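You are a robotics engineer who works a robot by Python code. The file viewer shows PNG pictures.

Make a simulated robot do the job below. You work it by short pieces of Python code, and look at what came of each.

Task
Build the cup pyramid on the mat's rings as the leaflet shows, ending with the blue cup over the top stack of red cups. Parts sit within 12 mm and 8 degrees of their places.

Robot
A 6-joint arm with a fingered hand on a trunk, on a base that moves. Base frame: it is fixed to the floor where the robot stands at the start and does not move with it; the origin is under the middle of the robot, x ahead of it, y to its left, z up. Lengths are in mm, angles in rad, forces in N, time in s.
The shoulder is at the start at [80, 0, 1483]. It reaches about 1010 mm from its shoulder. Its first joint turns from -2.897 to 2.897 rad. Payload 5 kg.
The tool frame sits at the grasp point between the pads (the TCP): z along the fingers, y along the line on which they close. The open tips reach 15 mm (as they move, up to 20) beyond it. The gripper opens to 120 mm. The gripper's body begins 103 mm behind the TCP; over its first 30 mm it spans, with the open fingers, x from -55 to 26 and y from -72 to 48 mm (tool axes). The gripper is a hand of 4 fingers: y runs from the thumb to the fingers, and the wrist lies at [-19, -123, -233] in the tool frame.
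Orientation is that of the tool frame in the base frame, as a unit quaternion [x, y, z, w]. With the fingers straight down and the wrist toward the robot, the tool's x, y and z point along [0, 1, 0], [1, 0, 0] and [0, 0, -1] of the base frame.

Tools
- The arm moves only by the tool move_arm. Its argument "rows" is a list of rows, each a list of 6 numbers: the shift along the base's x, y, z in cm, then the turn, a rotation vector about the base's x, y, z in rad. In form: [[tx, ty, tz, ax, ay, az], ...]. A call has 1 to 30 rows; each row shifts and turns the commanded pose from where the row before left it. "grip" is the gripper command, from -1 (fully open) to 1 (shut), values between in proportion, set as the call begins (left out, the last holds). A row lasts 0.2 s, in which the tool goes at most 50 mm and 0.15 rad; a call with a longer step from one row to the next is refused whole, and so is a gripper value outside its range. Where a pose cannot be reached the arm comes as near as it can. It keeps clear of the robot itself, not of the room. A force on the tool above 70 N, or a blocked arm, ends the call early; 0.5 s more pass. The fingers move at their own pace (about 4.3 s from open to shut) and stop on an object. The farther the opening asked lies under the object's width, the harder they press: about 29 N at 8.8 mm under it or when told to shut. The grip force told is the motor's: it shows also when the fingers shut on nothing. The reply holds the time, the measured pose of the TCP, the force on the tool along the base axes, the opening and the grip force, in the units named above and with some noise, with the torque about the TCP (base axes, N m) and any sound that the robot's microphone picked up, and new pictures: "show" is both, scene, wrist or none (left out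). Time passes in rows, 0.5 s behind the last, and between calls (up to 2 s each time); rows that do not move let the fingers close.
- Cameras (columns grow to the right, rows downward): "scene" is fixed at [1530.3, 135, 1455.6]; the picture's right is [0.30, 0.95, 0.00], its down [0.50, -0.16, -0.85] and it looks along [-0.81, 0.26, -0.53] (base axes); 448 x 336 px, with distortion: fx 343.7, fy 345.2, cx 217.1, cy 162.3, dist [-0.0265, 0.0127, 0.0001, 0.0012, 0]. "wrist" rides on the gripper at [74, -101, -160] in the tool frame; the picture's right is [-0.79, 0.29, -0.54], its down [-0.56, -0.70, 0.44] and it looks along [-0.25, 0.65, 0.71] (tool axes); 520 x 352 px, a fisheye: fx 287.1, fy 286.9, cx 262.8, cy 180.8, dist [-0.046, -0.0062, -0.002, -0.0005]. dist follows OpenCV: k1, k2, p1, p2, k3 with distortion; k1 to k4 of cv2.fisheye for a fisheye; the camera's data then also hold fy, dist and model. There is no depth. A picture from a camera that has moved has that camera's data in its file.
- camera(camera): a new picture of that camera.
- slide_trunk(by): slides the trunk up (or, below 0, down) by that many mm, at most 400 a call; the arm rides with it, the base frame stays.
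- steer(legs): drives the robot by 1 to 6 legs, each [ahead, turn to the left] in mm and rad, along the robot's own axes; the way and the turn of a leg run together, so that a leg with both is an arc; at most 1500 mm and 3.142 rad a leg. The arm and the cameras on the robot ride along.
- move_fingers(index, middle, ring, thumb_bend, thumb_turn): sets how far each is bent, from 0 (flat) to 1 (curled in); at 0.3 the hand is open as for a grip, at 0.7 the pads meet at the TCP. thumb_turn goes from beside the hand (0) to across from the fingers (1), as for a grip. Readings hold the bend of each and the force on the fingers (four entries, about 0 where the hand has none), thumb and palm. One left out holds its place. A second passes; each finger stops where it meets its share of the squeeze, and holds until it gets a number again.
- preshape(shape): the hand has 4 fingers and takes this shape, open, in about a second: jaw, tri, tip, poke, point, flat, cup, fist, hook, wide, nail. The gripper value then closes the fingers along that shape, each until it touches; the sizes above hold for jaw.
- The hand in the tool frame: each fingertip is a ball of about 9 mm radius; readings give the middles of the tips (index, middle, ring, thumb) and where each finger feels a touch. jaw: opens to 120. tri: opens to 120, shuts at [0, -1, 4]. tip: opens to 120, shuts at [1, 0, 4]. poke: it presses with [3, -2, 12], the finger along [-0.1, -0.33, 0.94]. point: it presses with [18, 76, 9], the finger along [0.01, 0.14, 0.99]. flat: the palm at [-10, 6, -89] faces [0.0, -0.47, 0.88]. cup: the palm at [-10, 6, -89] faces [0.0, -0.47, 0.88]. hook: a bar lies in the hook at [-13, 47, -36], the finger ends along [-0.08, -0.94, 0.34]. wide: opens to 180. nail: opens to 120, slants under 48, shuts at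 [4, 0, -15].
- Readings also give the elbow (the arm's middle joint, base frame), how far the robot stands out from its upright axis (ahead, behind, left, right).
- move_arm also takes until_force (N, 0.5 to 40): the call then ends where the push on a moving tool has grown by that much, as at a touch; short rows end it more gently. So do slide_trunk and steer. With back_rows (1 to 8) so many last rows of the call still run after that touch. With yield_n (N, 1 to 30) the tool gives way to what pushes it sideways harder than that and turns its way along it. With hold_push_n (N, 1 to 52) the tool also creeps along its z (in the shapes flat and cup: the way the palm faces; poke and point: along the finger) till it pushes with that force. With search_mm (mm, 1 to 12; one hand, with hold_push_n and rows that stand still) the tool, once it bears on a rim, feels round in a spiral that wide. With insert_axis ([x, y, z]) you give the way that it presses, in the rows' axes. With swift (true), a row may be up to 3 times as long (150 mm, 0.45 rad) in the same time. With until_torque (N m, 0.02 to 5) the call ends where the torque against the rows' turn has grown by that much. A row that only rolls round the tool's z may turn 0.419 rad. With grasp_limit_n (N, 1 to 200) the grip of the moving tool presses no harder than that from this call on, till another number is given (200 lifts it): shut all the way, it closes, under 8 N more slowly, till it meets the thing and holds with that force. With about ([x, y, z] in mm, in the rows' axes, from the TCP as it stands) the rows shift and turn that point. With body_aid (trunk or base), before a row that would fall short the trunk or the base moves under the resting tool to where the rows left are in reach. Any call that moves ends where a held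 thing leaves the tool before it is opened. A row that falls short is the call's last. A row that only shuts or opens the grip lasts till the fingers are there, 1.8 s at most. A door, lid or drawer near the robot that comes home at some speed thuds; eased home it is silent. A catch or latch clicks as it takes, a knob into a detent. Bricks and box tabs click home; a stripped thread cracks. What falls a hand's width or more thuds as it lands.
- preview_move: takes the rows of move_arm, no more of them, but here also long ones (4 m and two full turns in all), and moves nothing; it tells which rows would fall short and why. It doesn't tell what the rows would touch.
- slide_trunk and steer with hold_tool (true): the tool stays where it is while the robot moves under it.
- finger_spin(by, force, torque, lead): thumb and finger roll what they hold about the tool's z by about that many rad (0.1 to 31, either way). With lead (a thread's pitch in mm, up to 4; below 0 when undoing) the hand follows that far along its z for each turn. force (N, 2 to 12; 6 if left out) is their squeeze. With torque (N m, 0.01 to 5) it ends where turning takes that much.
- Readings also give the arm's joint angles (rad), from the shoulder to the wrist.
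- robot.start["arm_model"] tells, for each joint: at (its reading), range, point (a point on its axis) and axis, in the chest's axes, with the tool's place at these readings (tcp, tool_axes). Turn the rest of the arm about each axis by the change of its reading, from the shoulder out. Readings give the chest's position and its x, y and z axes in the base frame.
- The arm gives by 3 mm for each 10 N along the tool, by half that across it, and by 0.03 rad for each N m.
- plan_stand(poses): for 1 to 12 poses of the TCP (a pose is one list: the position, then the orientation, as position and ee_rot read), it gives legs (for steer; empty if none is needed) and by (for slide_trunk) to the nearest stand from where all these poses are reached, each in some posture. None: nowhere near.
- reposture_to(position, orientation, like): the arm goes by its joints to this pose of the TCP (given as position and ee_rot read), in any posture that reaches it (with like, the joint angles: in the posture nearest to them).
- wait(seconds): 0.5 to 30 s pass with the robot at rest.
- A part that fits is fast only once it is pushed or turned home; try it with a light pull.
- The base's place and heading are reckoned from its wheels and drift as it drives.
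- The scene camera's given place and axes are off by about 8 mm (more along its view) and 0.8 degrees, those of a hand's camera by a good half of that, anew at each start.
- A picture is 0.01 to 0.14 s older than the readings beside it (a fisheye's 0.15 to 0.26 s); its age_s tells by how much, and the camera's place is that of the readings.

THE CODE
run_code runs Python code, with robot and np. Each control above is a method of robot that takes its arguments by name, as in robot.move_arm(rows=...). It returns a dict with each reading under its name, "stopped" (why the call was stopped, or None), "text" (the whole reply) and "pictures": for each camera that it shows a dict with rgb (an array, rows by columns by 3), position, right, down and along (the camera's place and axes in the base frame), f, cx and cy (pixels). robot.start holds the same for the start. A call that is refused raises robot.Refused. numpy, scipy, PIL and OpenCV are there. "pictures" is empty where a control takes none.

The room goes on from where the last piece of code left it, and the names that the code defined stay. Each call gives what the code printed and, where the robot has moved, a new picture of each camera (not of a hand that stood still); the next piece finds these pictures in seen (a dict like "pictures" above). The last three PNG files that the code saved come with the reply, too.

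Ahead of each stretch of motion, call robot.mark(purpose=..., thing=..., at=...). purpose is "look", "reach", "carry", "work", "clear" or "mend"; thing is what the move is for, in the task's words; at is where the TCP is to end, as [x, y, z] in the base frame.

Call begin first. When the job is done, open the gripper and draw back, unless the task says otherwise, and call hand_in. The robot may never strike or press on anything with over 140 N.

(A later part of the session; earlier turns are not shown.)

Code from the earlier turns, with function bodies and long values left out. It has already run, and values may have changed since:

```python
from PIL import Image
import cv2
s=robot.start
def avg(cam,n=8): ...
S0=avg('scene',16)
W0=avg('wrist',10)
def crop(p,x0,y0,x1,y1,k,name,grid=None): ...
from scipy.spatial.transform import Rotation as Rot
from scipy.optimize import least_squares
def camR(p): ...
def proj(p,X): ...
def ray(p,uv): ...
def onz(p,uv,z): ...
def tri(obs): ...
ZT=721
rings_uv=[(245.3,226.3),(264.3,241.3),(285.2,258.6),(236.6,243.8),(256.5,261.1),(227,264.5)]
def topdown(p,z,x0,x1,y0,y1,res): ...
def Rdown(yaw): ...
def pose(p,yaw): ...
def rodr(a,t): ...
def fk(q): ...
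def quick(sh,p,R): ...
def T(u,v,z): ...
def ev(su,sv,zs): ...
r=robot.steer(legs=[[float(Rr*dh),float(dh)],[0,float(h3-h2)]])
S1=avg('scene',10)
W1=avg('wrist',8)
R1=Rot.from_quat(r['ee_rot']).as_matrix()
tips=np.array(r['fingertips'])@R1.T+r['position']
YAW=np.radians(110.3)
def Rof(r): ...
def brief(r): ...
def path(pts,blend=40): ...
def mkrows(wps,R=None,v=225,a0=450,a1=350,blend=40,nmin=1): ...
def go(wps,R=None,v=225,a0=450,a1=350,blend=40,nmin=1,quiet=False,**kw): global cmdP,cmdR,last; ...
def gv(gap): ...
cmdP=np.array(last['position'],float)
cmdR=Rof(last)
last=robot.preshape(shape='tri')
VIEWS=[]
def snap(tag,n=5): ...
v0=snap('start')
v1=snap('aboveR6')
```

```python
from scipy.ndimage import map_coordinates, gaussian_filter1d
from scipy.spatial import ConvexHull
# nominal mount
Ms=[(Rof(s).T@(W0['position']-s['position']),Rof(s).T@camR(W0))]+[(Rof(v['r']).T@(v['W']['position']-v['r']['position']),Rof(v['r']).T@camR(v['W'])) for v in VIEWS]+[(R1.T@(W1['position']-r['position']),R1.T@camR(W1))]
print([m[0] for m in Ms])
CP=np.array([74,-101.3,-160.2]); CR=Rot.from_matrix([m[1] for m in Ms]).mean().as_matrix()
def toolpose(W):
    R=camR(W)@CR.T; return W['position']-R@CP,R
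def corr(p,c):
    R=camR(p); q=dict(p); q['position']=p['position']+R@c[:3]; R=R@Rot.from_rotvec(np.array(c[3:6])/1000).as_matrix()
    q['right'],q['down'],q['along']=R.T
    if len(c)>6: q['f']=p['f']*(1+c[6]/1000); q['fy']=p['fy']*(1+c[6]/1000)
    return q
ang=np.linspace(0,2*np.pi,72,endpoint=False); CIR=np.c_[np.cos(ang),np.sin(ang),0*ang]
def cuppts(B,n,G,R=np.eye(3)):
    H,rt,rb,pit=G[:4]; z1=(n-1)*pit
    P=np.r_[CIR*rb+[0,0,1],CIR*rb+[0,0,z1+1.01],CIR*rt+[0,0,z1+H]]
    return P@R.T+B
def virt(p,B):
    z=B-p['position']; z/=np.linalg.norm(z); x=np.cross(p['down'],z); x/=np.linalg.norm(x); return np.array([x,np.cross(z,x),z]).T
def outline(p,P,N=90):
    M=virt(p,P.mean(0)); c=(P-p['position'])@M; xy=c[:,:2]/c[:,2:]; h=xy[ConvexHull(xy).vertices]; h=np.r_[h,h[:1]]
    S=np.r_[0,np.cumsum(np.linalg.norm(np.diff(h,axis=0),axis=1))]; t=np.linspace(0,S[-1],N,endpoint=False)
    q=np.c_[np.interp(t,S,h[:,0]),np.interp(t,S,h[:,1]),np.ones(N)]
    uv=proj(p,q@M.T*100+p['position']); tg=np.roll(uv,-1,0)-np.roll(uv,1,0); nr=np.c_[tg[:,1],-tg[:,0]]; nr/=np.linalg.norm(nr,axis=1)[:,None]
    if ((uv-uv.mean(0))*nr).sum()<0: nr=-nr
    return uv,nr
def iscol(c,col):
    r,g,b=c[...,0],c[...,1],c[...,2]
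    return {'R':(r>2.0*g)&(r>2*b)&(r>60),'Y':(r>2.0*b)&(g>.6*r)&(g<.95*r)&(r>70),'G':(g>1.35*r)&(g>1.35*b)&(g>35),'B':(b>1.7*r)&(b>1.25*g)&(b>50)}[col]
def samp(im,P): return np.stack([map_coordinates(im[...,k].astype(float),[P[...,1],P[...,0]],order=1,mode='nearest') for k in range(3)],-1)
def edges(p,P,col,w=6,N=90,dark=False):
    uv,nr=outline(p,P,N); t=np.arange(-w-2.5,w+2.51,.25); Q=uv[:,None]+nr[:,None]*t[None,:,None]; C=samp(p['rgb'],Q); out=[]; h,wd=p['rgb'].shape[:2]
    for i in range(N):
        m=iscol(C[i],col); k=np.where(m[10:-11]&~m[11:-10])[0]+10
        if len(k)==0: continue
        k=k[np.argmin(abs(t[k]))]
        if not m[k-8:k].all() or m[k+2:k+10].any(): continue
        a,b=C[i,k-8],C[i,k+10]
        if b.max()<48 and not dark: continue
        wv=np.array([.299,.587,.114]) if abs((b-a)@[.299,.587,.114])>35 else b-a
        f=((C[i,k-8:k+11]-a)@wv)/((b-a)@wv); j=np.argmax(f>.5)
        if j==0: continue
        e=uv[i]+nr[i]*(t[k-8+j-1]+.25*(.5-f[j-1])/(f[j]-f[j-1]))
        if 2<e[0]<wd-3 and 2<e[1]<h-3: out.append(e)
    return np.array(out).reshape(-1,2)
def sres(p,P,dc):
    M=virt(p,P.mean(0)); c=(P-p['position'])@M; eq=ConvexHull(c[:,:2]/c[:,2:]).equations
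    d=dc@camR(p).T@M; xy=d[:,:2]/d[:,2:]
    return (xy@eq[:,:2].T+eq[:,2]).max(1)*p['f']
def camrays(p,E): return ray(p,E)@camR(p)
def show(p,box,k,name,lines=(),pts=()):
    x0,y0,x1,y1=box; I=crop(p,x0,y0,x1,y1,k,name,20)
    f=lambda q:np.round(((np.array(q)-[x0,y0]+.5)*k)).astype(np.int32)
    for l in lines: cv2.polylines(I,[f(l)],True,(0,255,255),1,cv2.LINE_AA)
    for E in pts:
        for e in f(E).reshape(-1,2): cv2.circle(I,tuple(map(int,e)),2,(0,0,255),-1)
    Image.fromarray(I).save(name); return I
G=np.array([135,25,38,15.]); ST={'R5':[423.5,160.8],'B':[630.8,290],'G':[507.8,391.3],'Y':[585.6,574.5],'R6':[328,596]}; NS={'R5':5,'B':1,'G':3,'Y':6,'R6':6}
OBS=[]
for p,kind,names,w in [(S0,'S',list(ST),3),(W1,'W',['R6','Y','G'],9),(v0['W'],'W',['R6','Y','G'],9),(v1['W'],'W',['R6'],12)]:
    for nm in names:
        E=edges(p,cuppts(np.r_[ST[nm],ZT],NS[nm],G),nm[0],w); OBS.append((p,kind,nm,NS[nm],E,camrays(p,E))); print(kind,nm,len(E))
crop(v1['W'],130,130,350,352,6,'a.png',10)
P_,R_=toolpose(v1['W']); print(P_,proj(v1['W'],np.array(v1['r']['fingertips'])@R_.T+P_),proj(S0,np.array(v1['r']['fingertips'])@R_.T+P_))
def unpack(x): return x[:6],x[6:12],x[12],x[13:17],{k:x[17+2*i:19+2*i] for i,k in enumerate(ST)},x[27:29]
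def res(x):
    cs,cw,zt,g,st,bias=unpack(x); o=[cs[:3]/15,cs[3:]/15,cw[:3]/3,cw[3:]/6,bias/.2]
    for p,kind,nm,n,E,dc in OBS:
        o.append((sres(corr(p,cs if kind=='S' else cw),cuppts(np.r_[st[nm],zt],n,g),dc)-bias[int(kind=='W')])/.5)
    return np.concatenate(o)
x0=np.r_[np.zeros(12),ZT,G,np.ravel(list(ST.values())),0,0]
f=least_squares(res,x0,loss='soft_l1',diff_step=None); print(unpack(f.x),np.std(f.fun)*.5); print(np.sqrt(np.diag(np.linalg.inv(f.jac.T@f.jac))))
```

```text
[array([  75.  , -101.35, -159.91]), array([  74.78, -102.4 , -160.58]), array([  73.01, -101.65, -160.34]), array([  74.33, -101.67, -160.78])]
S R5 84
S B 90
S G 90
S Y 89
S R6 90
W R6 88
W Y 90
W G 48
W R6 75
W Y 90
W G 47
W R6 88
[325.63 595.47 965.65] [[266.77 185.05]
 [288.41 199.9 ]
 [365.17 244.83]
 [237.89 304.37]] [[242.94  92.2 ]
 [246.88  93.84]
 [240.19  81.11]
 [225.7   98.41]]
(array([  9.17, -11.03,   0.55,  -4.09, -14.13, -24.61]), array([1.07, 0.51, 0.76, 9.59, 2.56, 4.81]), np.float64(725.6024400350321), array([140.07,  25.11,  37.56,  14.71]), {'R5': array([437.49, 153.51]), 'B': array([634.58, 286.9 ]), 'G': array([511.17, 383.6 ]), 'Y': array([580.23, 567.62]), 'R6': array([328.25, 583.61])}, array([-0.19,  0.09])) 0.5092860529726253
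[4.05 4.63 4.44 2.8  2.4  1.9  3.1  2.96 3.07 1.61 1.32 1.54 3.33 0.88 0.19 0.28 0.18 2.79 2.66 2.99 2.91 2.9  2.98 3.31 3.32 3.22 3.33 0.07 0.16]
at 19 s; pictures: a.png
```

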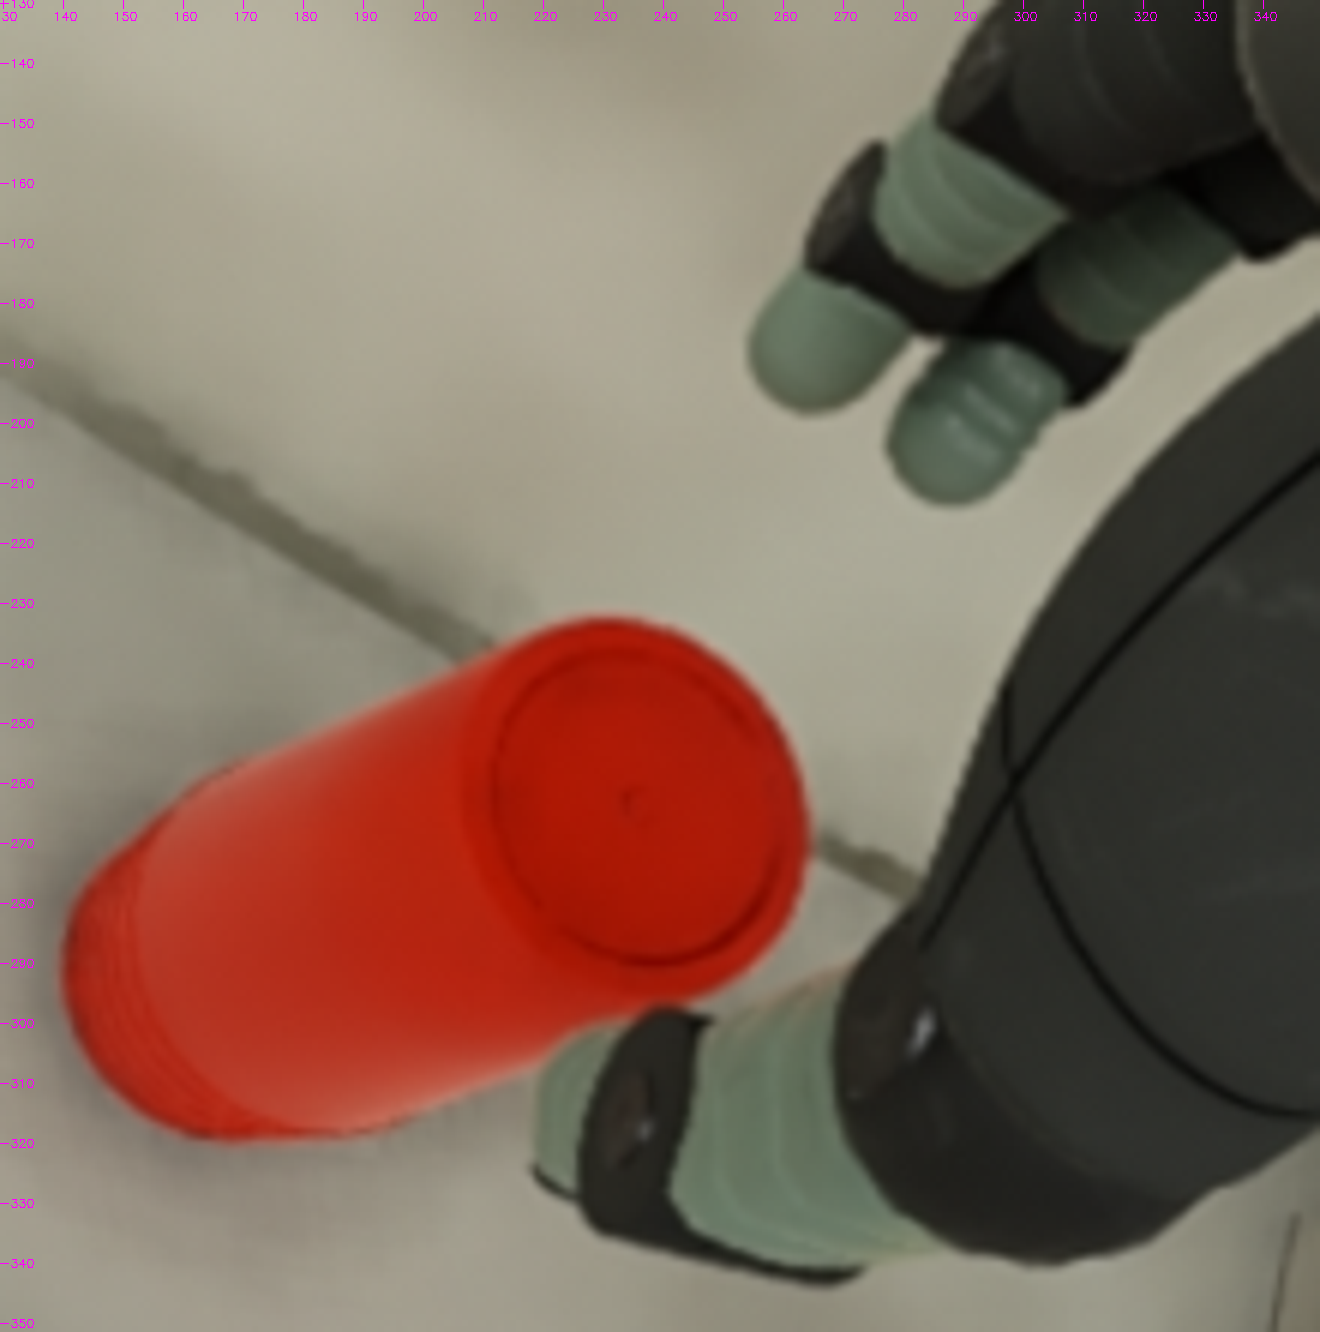

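```python
def edges2(p,P,col,w=2.5,N=90,ins=4):
    uv,nr=outline(p,P,N); t=np.arange(-w-1,w+1.01,.25); C=samp(p['rgb'],uv[:,None]+nr[:,None]*t[None,:,None]); out=[]; h,wd=p['rgb'].shape[:2]
    Gd=np.linalg.norm(gaussian_filter1d(C,2.5,axis=1,order=1,mode='nearest')*np.sqrt([.3,.59,.11]),axis=2)
    for i in range(N):
        k=np.argmax(Gd[i,3:-3])+3
        if k in(3,len(t)-4) or Gd[i,k]<1.5: continue
        a,b,c=Gd[i,k-1:k+2]; e=uv[i]+nr[i]*(t[k]+.25*.5*(a-c)/(a-2*b+c))
        if not(3<e[0]<wd-4 and 3<e[1]<h-4): continue
        ci,co=samp(p['rgb'],np.array([e-nr[i]*ins,e+nr[i]*2.5]))
        if not iscol(ci,col) or iscol(co,col): continue
        if p['model']=='fisheye' and handmask(e): continue
        out.append(e)
    return np.array(out).reshape(-1,2)
HM=[np.array([[214,352],[214,303],[228,294],[270,288],[330,352]],np.float32)]
def handmask(e): return any(cv2.pointPolygonTest(h,(float(e[0]),float(e[1])),False)>0 for h in HM)
cs,cw,zt,g,st,bias=unpack(f.x)
O2=[]
for p,kind,nm,n,E,dc in OBS:
    E=edges2(corr(p,cs if kind=='S' else cw),cuppts(np.r_[st[nm],zt],n,g),nm[0],w=2 if kind=='S' else 3,ins=3 if kind=='S' else 6); O2.append((p,kind,nm,n,E,camrays(p,E)))
OBS=O2
PTS=[(v1['W'],'W',np.array([11.4,48.6,4.4])@R_.T+P_,(265,187.3),1.),(v1['W'],'W',np.array([-11.3,49.3,4.7])@R_.T+P_,(288,202.8),1.)]
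res0=res
def res(x):
    return np.concatenate([res0(x)]+[(proj(corr(p,x[:6] if k=='S' else x[6:12]),X)-uv)/sg for p,k,X,uv,sg in PTS])
f=least_squares(res,f.x,loss='soft_l1'); print(unpack(f.x),np.std(f.fun)*.5,f.fun[-4:]); print(np.sqrt(np.diag(np.linalg.inv(f.jac.T@f.jac))))
cs,cw,zt,g,st,bias=unpack(f.x)
for p,kind,nm,n,E,dc in OBS:
    e=sres(corr(p,cs if kind=='S' else cw),cuppts(np.r_[st[nm],zt],n,g),dc); print(kind,nm,len(e),e.mean().round(2),e.std().round(2))
def ball(p,X,r=9):
    M=virt(p,X); return proj(p,X+r*CIR@M.T)
tp=np.array(v1['r']['fingertips'])@R_.T+P_
q=corr(v1['W'],cw); show(q,(130,160,310,352),6,'a.png',[outline(q,cuppts(np.r_[st['R6'],zt],6,g))[0]]+[ball(q,t) for t in tp],[OBS[-1][4]])
q=corr(v1['S'],cs); show(q,(165,60,285,220),8,'b.png',[outline(q,cuppts(np.r_[st[k],zt],NS[k],g))[0] for k in st]+[ball(q,t) for t in tp]);
q=corr(v0['W'],cw); show(q,(30,60,270,352),4,'c.png',[outline(q,cuppts(np.r_[st[k],zt],NS[k],g))[0] for k in ('R6','Y','G')]);
```

```text
(array([  3.11,  -6.15,  -7.06,  -0.65, -10.53, -25.33]), array([ 0.22, -0.17,  0.76,  8.9 ,  2.16,  3.63]), np.float64(725.6249649174844), array([136.29,  25.54,  38.51,  15.54]), {'R5': array([437.29, 149.41]), 'B': array([634.2 , 283.98]), 'G': array([509.67, 381.07]), 'Y': array([579.46, 567.31]), 'R6': array([327.35, 583.03])}, array([-0.24, -0.55])) 0.4694230991711761 [ 0.71  0.37 -0.69 -0.44]
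[3.09 4.13 2.79 2.77 1.8  1.62 0.76 0.65 3.01 1.12 0.95 0.63 2.87 0.79 0.24 0.36 0.16 1.61 1.96 1.34 2.04 0.81 2.09 0.94 2.32 0.73 2.38 0.09 0.22]
S R5 87 -0.03 0.51
S B 90 -0.33 0.2
S G 86 -0.19 0.37
S Y 89 -0.22 0.26
S R6 89 -0.31 0.15
W R6 90 -0.69 0.44
W Y 90 -0.41 0.43
W G 52 -0.98 0.74
W R6 90 -0.64 0.43
W Y 90 -0.35 0.41
W G 52 -0.87 0.76
W R6 78 -0.51 0.48
at 19 s; pictures: a.png, b.png, c.png
```

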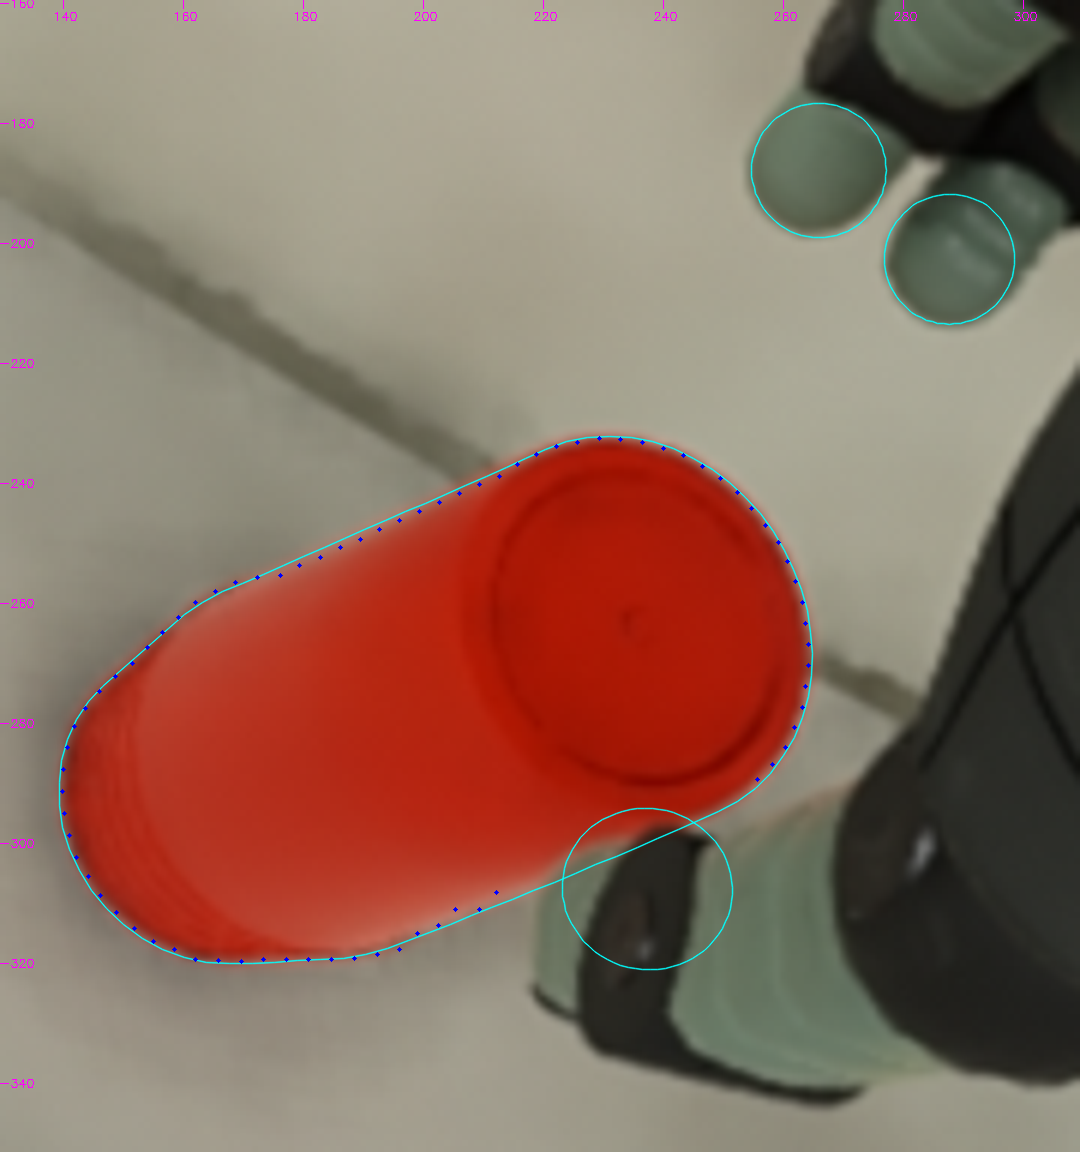

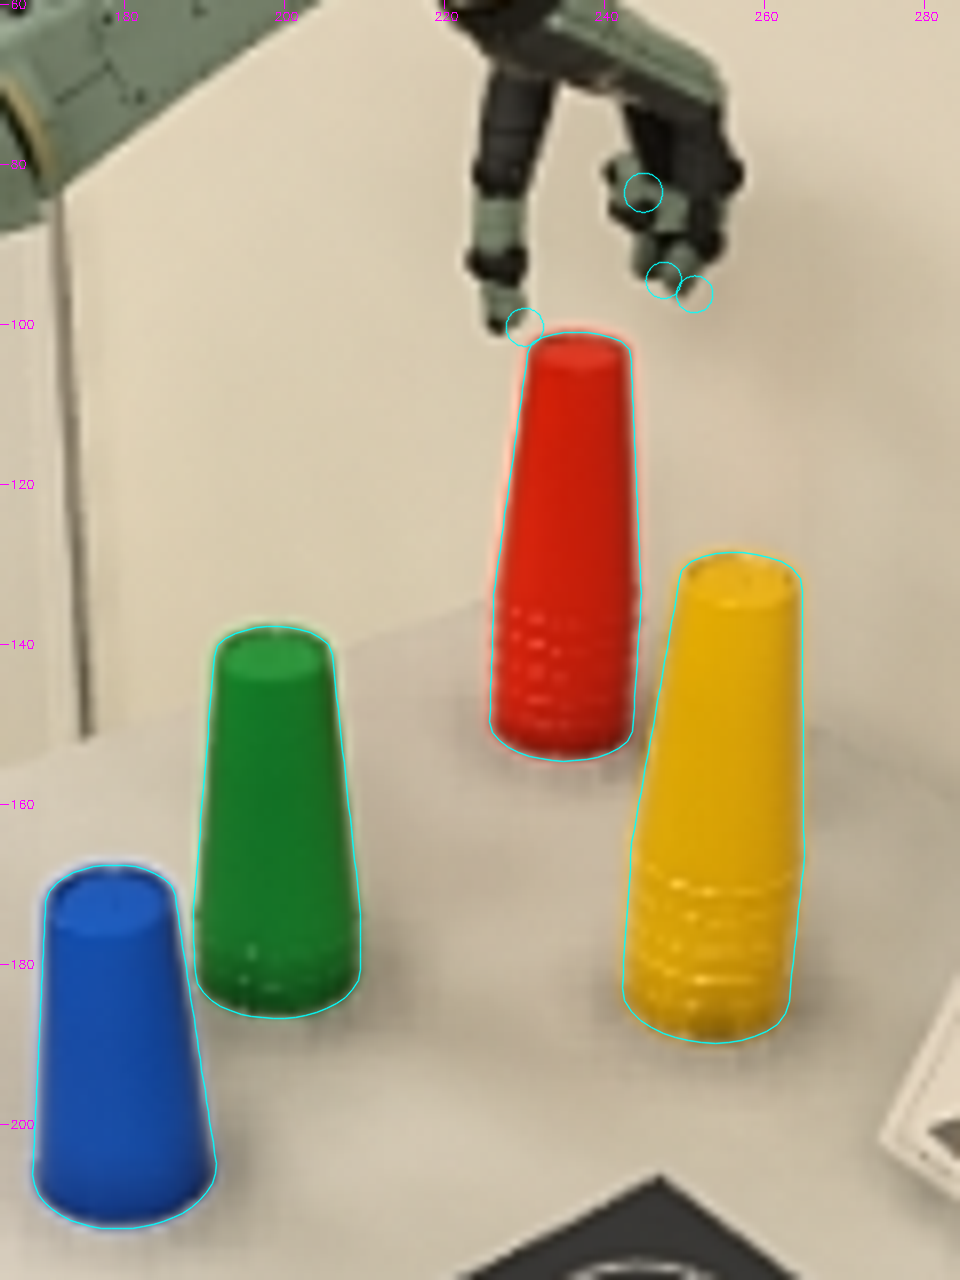

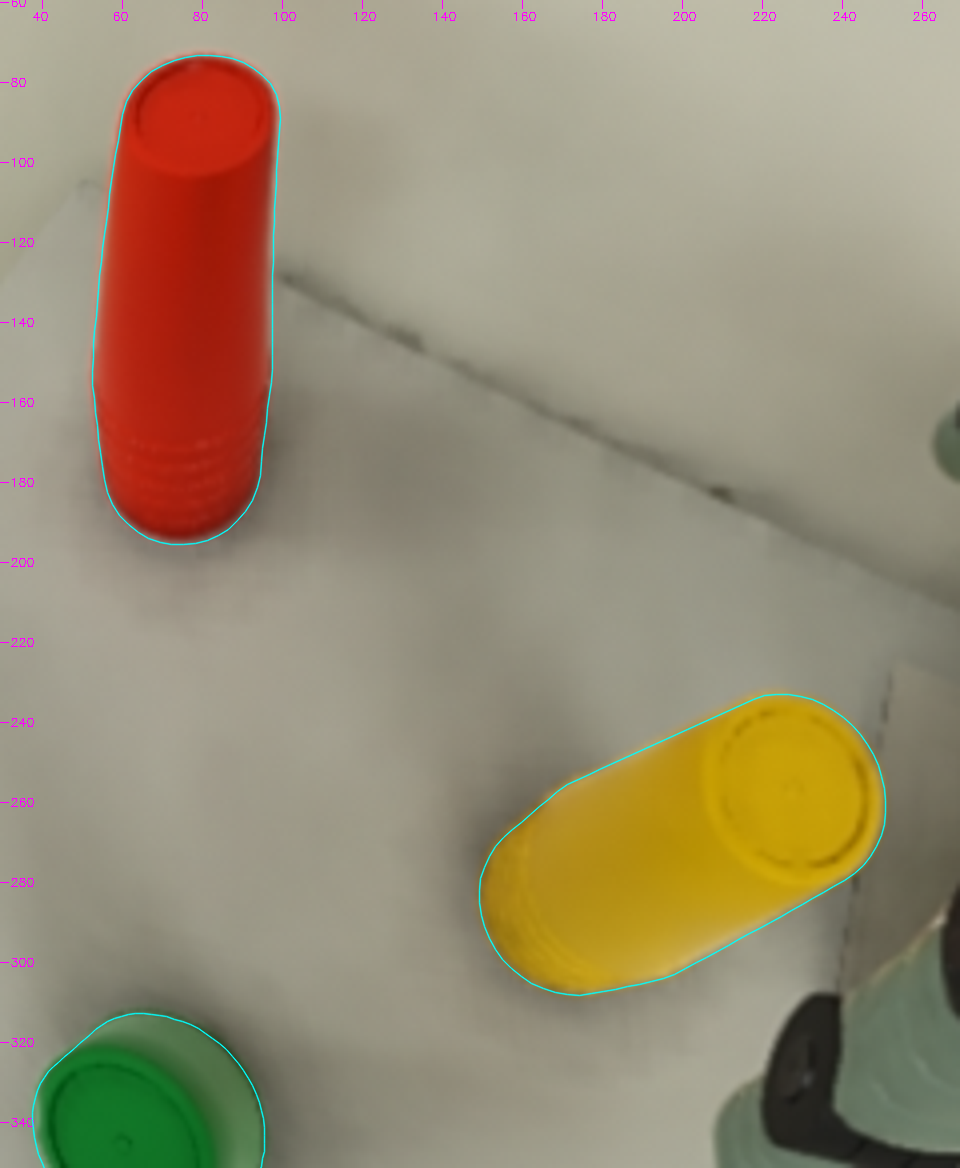

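```python
ims=[]
for S_,W_,ft,box in [(S1,W1,r['fingertips'],(220,85,284,117)),(v0['S'],v0['W'],v0['r']['fingertips'],(220,85,284,117)),(v1['S'],v1['W'],v1['r']['fingertips'],(210,76,274,108))]:
    P_,R_=toolpose(W_); tp=np.array(ft)@R_.T+P_; q=corr(S_,cs); print(proj(q,tp))
    ims.append(show(q,box,16,'a.png',[ball(q,t) for t in tp]))
Image.fromarray(np.vstack(ims)).save('a.png')
```

```text
[[267.8  104.16]
 [271.8  106.91]
 [276.3  107.8 ]
 [233.46 111.57]]
[[267.26 103.73]
 [271.38 106.19]
 [256.85  93.28]
 [233.4  111.44]]
[[247.41  94.49]
 [251.28  96.23]
 [244.88  83.52]
 [230.04 100.34]]
at 19 s; pictures: a.png
```

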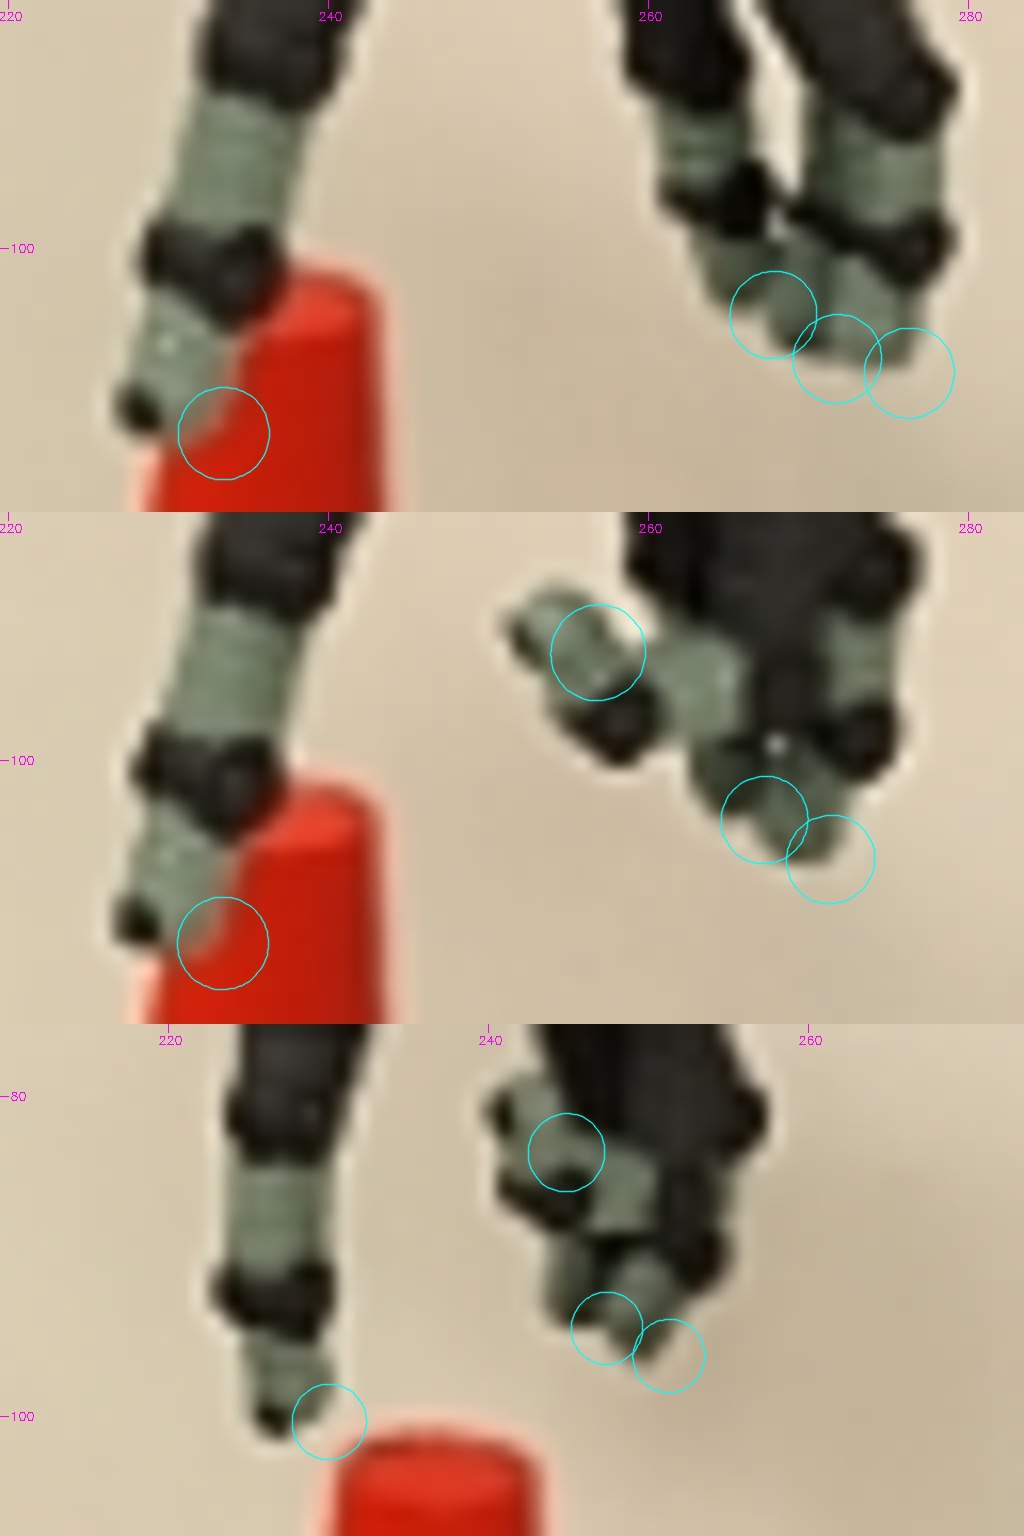

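```python
for S_,W_,ft,uvs in [(S1,W1,r['fingertips'],[(265.6,101.6),(269.8,104.4),(274.2,105.2),(231.1,109.6)]),(v0['S'],v0['W'],v0['r']['fingertips'],[(265.1,101.2),(269.5,104.0),(254.7,91.6),(231,109.5)]),(v1['S'],v1['W'],v1['r']['fingertips'],[(245.7,92.2),(249.4,94.2),(243,81.2),(227.9,98.4)])]:
    P_,R_=toolpose(W_); tp=np.array(ft)@R_.T+P_
    PTS+=[(S0,'S',X,uv,.6) for X,uv in zip(tp,uvs)]
def unpack(x): return np.r_[x[:6],x[29]],np.r_[x[6:12],x[30]],x[12],x[13:17],{k:x[17+2*i:19+2*i] for i,k in enumerate(ST)},x[27:29]
def res(x):
    cs,cw,zt,g,st,bias=unpack(x); o=[cs[:3]/15,cs[3:6]/15,cw[:3]/[4,4,8],cw[3:6]/8,bias/.2,x[29:31]/FS]
    for p,kind,nm,n,E,dc in OBS:
        o.append((sres(corr(p,cs if kind=='S' else cw),cuppts(np.r_[st[nm],zt],n,g),dc)-bias[int(kind=='W')])/(.5 if kind=='S' else 1.2))
    return np.concatenate(o+[(proj(corr(p,cs if k=='S' else cw),X)-uv)/sg for p,k,X,uv,sg in PTS])
xx=np.r_[f.x[:29],0,0]
for FS in (.1,8):
    f=least_squares(res,xx,loss='soft_l1'); print(unpack(f.x),f.cost,f.fun[-28:]); print(np.sqrt(np.diag(np.linalg.inv(f.jac.T@f.jac))))
cs,cw,zt,g,st,bias=unpack(f.x)
```

```text
(array([ 10.43,  -1.33,  -6.11,  -2.56, -10.51, -25.09,   0.  ]), array([ 0.48,  0.31, 10.62,  9.04,  2.96,  4.24, -0.  ]), np.float64(716.0350669343568), array([137.26,  25.34,  37.92,  15.59]), {'R5': array([438.39, 155.69]), 'B': array([635.78, 290.66]), 'G': array([511.44, 388.18]), 'Y': array([581.5, 574.7]), 'R6': array([328.27, 590.72])}, array([-0.13, -0.15])) 114.71247983803852 [ 0.31 -0.02 -0.14 -0.2   0.14  0.54 -0.23  0.42 -0.13  0.52  0.14 -0.56  0.06  0.49 -0.44 -0.1  -0.29 -1.18  0.21 -0.61 -0.1   0.53  0.16  0.08
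 -0.04  0.41  0.47 -0.12]
[2.61 3.09 3.64 2.61 1.99 1.7  0.64 0.67 1.03 2.03 1.72 1.14 1.23 0.87 0.27 0.35 0.17 1.64 1.32 1.17 1.14 0.62 0.81 0.6  0.71 0.57 0.73 0.08 0.22
 0.1  0.1 ]
(array([ 10.55,  -1.44,  -6.2 ,  -2.59, -10.58, -25.11,   0.57]), array([ 0.44,  0.22, 10.65,  9.08,  2.95,  4.21, -6.96]), np.float64(716.0332356056401), array([137.28,  25.33,  37.92,  15.59]), {'R5': array([438.28, 155.7 ]), 'B': array([635.7 , 290.71]), 'G': array([511.36, 388.23]), 'Y': array([581.4 , 574.78]), 'R6': array([328.16, 590.78])}, array([-0.12, -0.14])) 114.44300611313473 [ 0.35  0.07 -0.26 -0.22  0.16  0.52 -0.21  0.41 -0.1   0.51  0.13 -0.57  0.09  0.47 -0.41 -0.12 -0.28 -1.21  0.2  -0.62 -0.08  0.5   0.18  0.04
 -0.03  0.36  0.47 -0.15]
[ 2.64  3.13  3.81  2.62  2.01  1.7   0.69  0.71  1.05  2.05  1.73  1.15  1.29  0.87  0.27  0.35  0.17  1.66  1.34  1.18  1.15  0.65  0.82  0.63
  0.73  0.61  0.74  0.09  0.22  3.62 11.86]
at 19 s; pictures: none, as the robot has not moved
```

```python
FS=.1; f=least_squares(res,xx,loss='soft_l1'); cs,cw,zt,g,st,bias=unpack(f.x)
robot.mark(purpose="reach",thing="red cup",at=[328,591,913])
go([[328.6,591.2,940],[328.6,591.2,913]],blend=15,v=150)
v2=snap('aroundR6'); P_,R_=toolpose(v2['W']); print(P_)
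tp=np.array(last['fingertips'])@R_.T+P_
q=corr(v2['W'],cw); show(q,(130,140,350,352),5,'a.png',[outline(q,cuppts(np.r_[st['R6'],zt],6,g))[0]]+[ball(q,t) for t in tp])
q=corr(v2['S'],cs); show(q,(205,80,275,160),12,'b.png',[outline(q,cuppts(np.r_[st[k],zt],NS[k],g))[0] for k in st]+[ball(q,t) for t in tp]);
```

```text
cmd [328.6 591.2 913. ] t 20.3 pos [327.7, 590.5, 913.4] rot [ 2. -2. -3.] F [0.1, 0.1, 0.0] gap 80.3 gf 0.0 ff [0.1, 0.0, 0.0, 0.0, 0.0, 0.1] stop None
    joints allow a turn about the tool's z of: [1.047, -0.698]
[328.18 589.48 913.82]
at 20 s; pictures: scene, wrist, a.png, b.png
```

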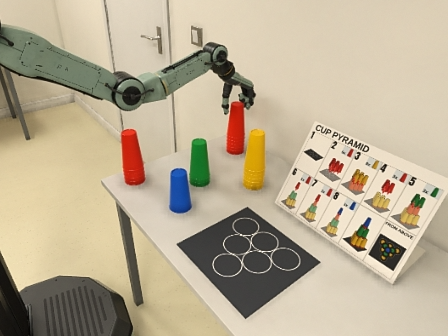

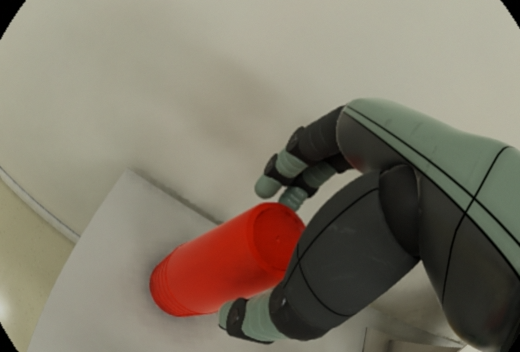

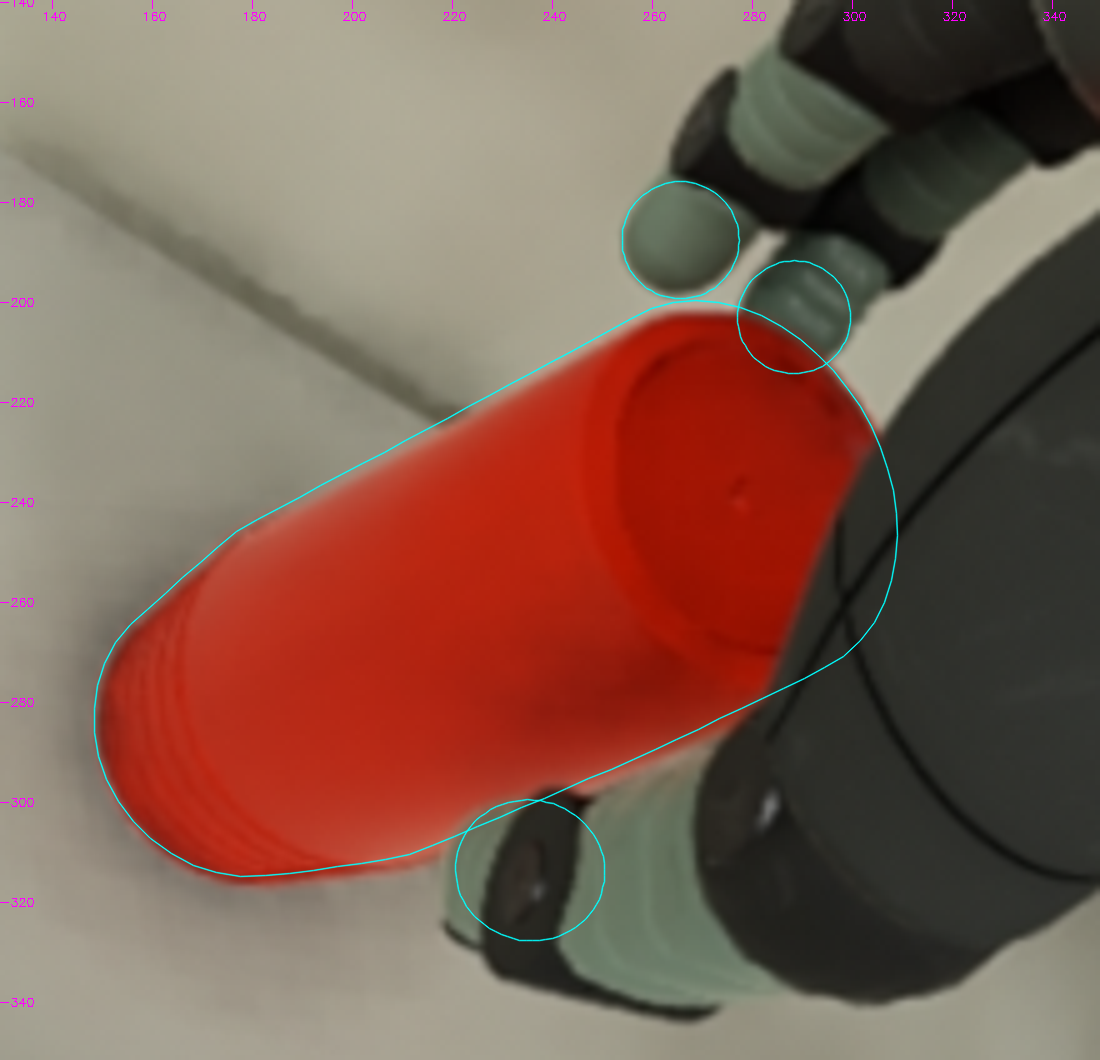

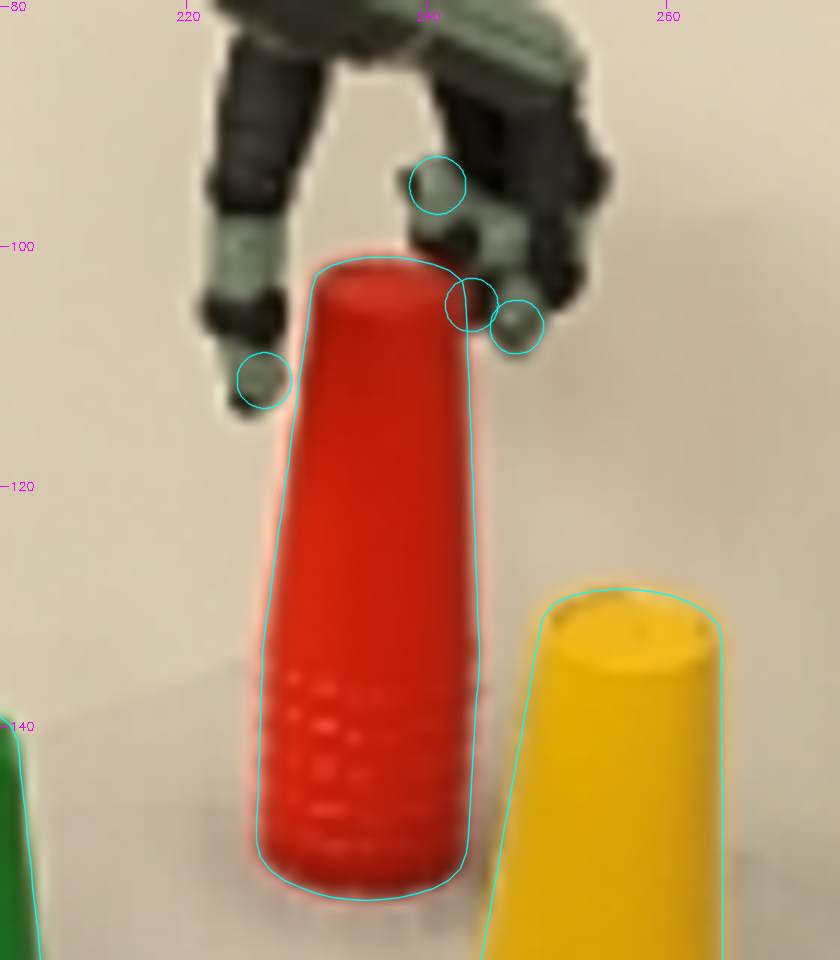

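```python
Z=[0]*6
last=robot.move_arm(rows=[Z],grip=1,grasp_limit_n=6); brief(last); print(last['fingertips'],last['bend'])
v3=snap('closed'); P_,R_=toolpose(v3['W']); print(P_)
tp=np.array(last['fingertips'])@R_.T+P_
q=corr(v3['W'],cw); show(q,(130,140,350,352),5,'a.png',[outline(q,cuppts(np.r_[st['R6'],zt],6,g))[0]]+[ball(q,t) for t in tp])
q=corr(v3['S'],cs); show(q,(205,80,275,160),12,'b.png',[outline(q,cuppts(np.r_[st[k],zt],NS[k],g))[0] for k in st]+[ball(q,t) for t in tp]);
```

```text
t 22.4 pos [327.8, 590.6, 913.8] rot [ 5. -3. -3.] F [0.8, 0.8, 0.0] gap 48.0 gf 6.4 ff [2.9, 3.2, 0.0, 0.0, 5.6, 0.1] stop None
    mean force: [0.02, 0.09, 0.01]
    touch: [[9.0, 24.3, 4.7], [-8.9, 25.6, 5.3], -, [0.4, -28.6, 4.1]]
    joints allow a turn about the tool's z of: [1.047, -0.698]
[[11.0, 31.1, 4.5], [-11.3, 31.6, 4.1], [-33.1, -7.9, -70.5], [0.2, -36.2, 3.7]] [0.55, 0.55, 0.98, 0.54, 1.0]
[328.18 589.56 914.18]
at 22 s; pictures: scene, wrist, a.png, b.png
```

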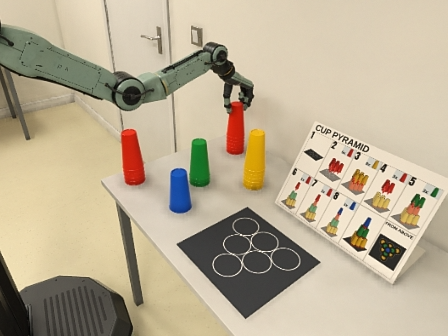

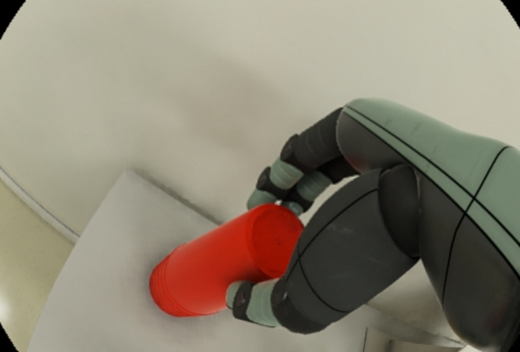

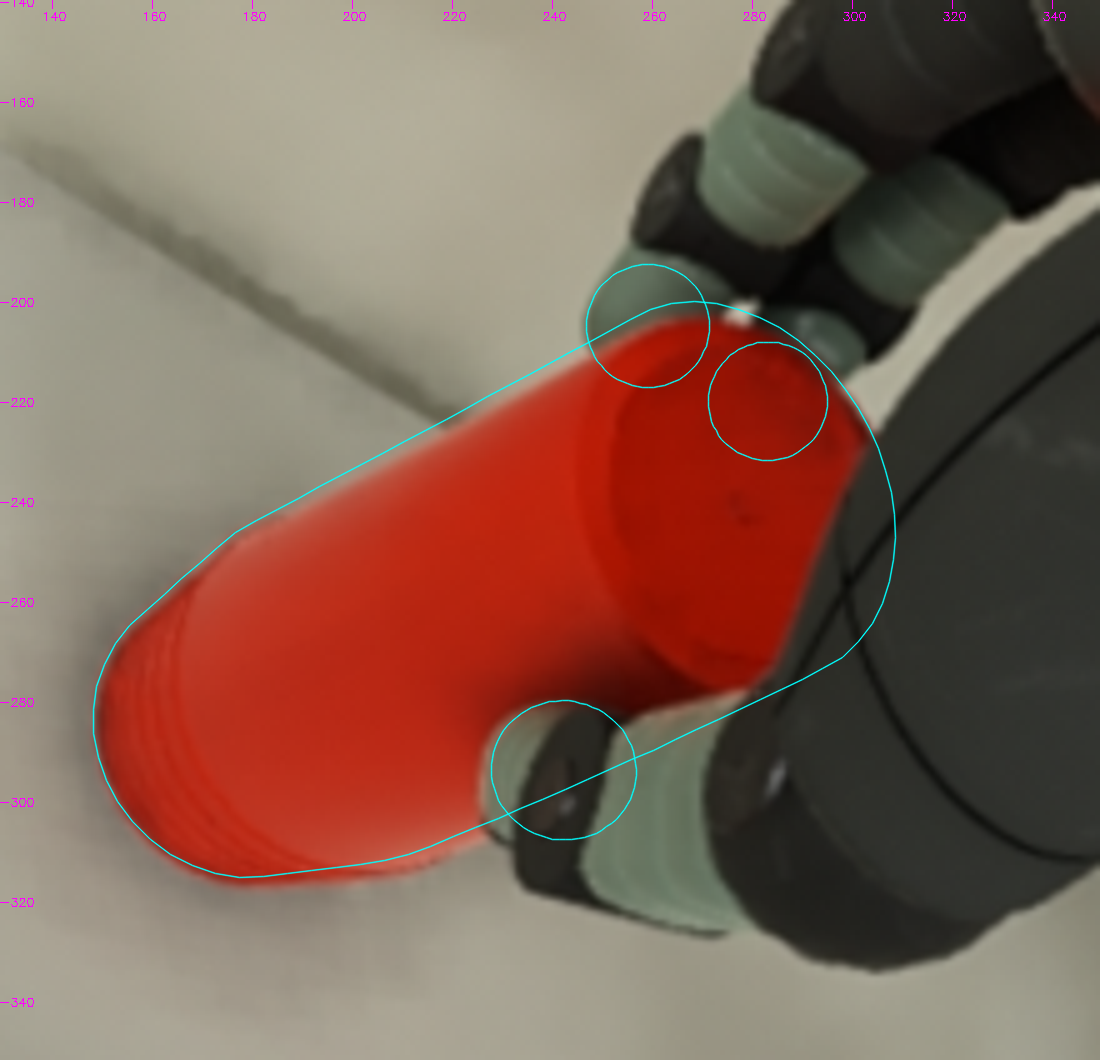

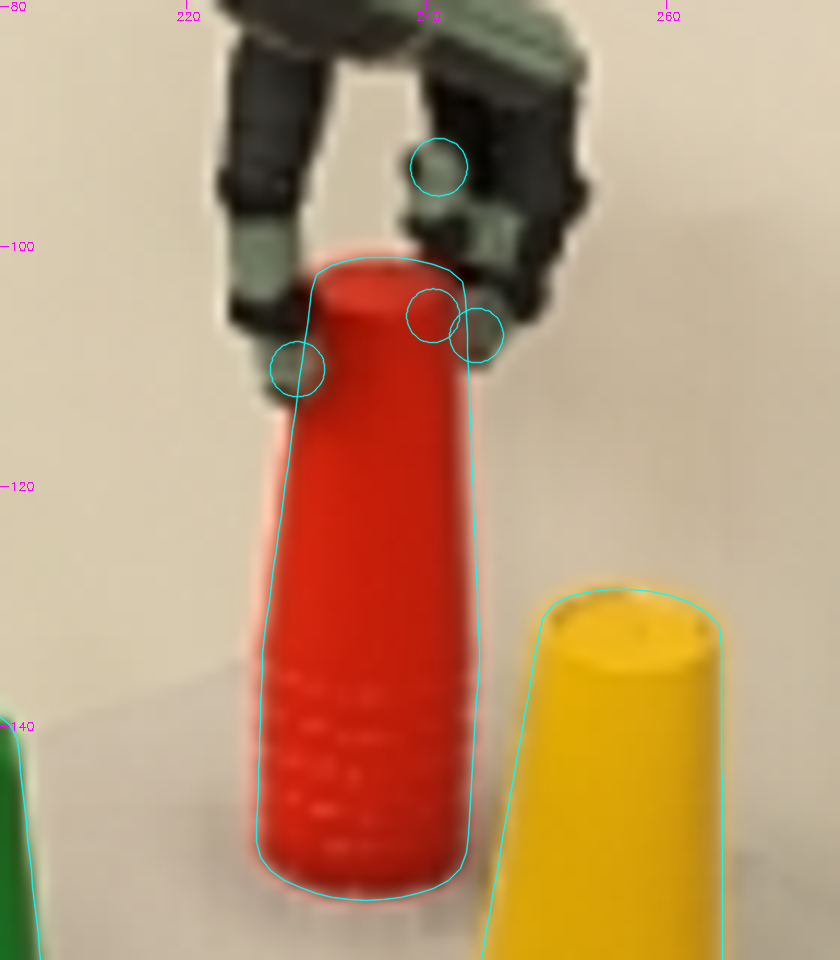

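```python
RG=onz(corr(S0,cs),rings_uv,zt+1); print(RG)
robot.mark(purpose="carry",thing="red cup",at=[float(RG[2,0]),float(RG[2,1]),836])
go([cmdP+[0,0,160]],a0=200,v=200)
v4=snap('lifted'); P_,R_=toolpose(v4['W']); print(P_,last['fingertips'])
B=P_+R_@[0,-1.4,120]
q=corr(v4['W'],cw); show(q,(110,140,330,352),5,'a.png',[outline(q,cuppts(np.r_[st['R6'],zt],5,g))[0],outline(q,cuppts(B,1,g))[0]])
q=corr(v4['S'],cs); show(q,(195,40,285,160),9,'b.png',[outline(q,cuppts(np.r_[st['R6'],zt],5,g))[0],outline(q,cuppts(B,1,g))[0]]);
```

```text
[[789.72 468.55 717.04]
 [866.12 500.74 717.04]
 [944.69 531.35 717.04]
 [853.5  417.4  717.04]
 [931.16 449.46 717.04]
 [920.45 366.02 717.04]]
cmd [ 328.6  591.2 1073. ] t 24.5 pos [327.6, 590.3, 1073.7] rot [ 5. -3. -3.] F [0.1, 0.3, -0.6] gap 47.1 gf 6.1 ff [2.9, 3.0, 0.1, 0.0, 5.8, 0.1] stop None
    touch: [[8.5, 24.1, 4.6], [-9.2, 25.0, 4.9], -, [-0.2, -28.7, 3.9]]
    joints allow a turn about the tool's z of: [1.222, -0.873]
[ 326.66  588.49 1072.83] [[11.0, 31.1, 4.5], [-11.3, 31.6, 4.1], [-33.0, -6.1, -78.3], [0.2, -36.2, 3.7]]
at 25 s; pictures: scene, wrist, a.png, b.png
```

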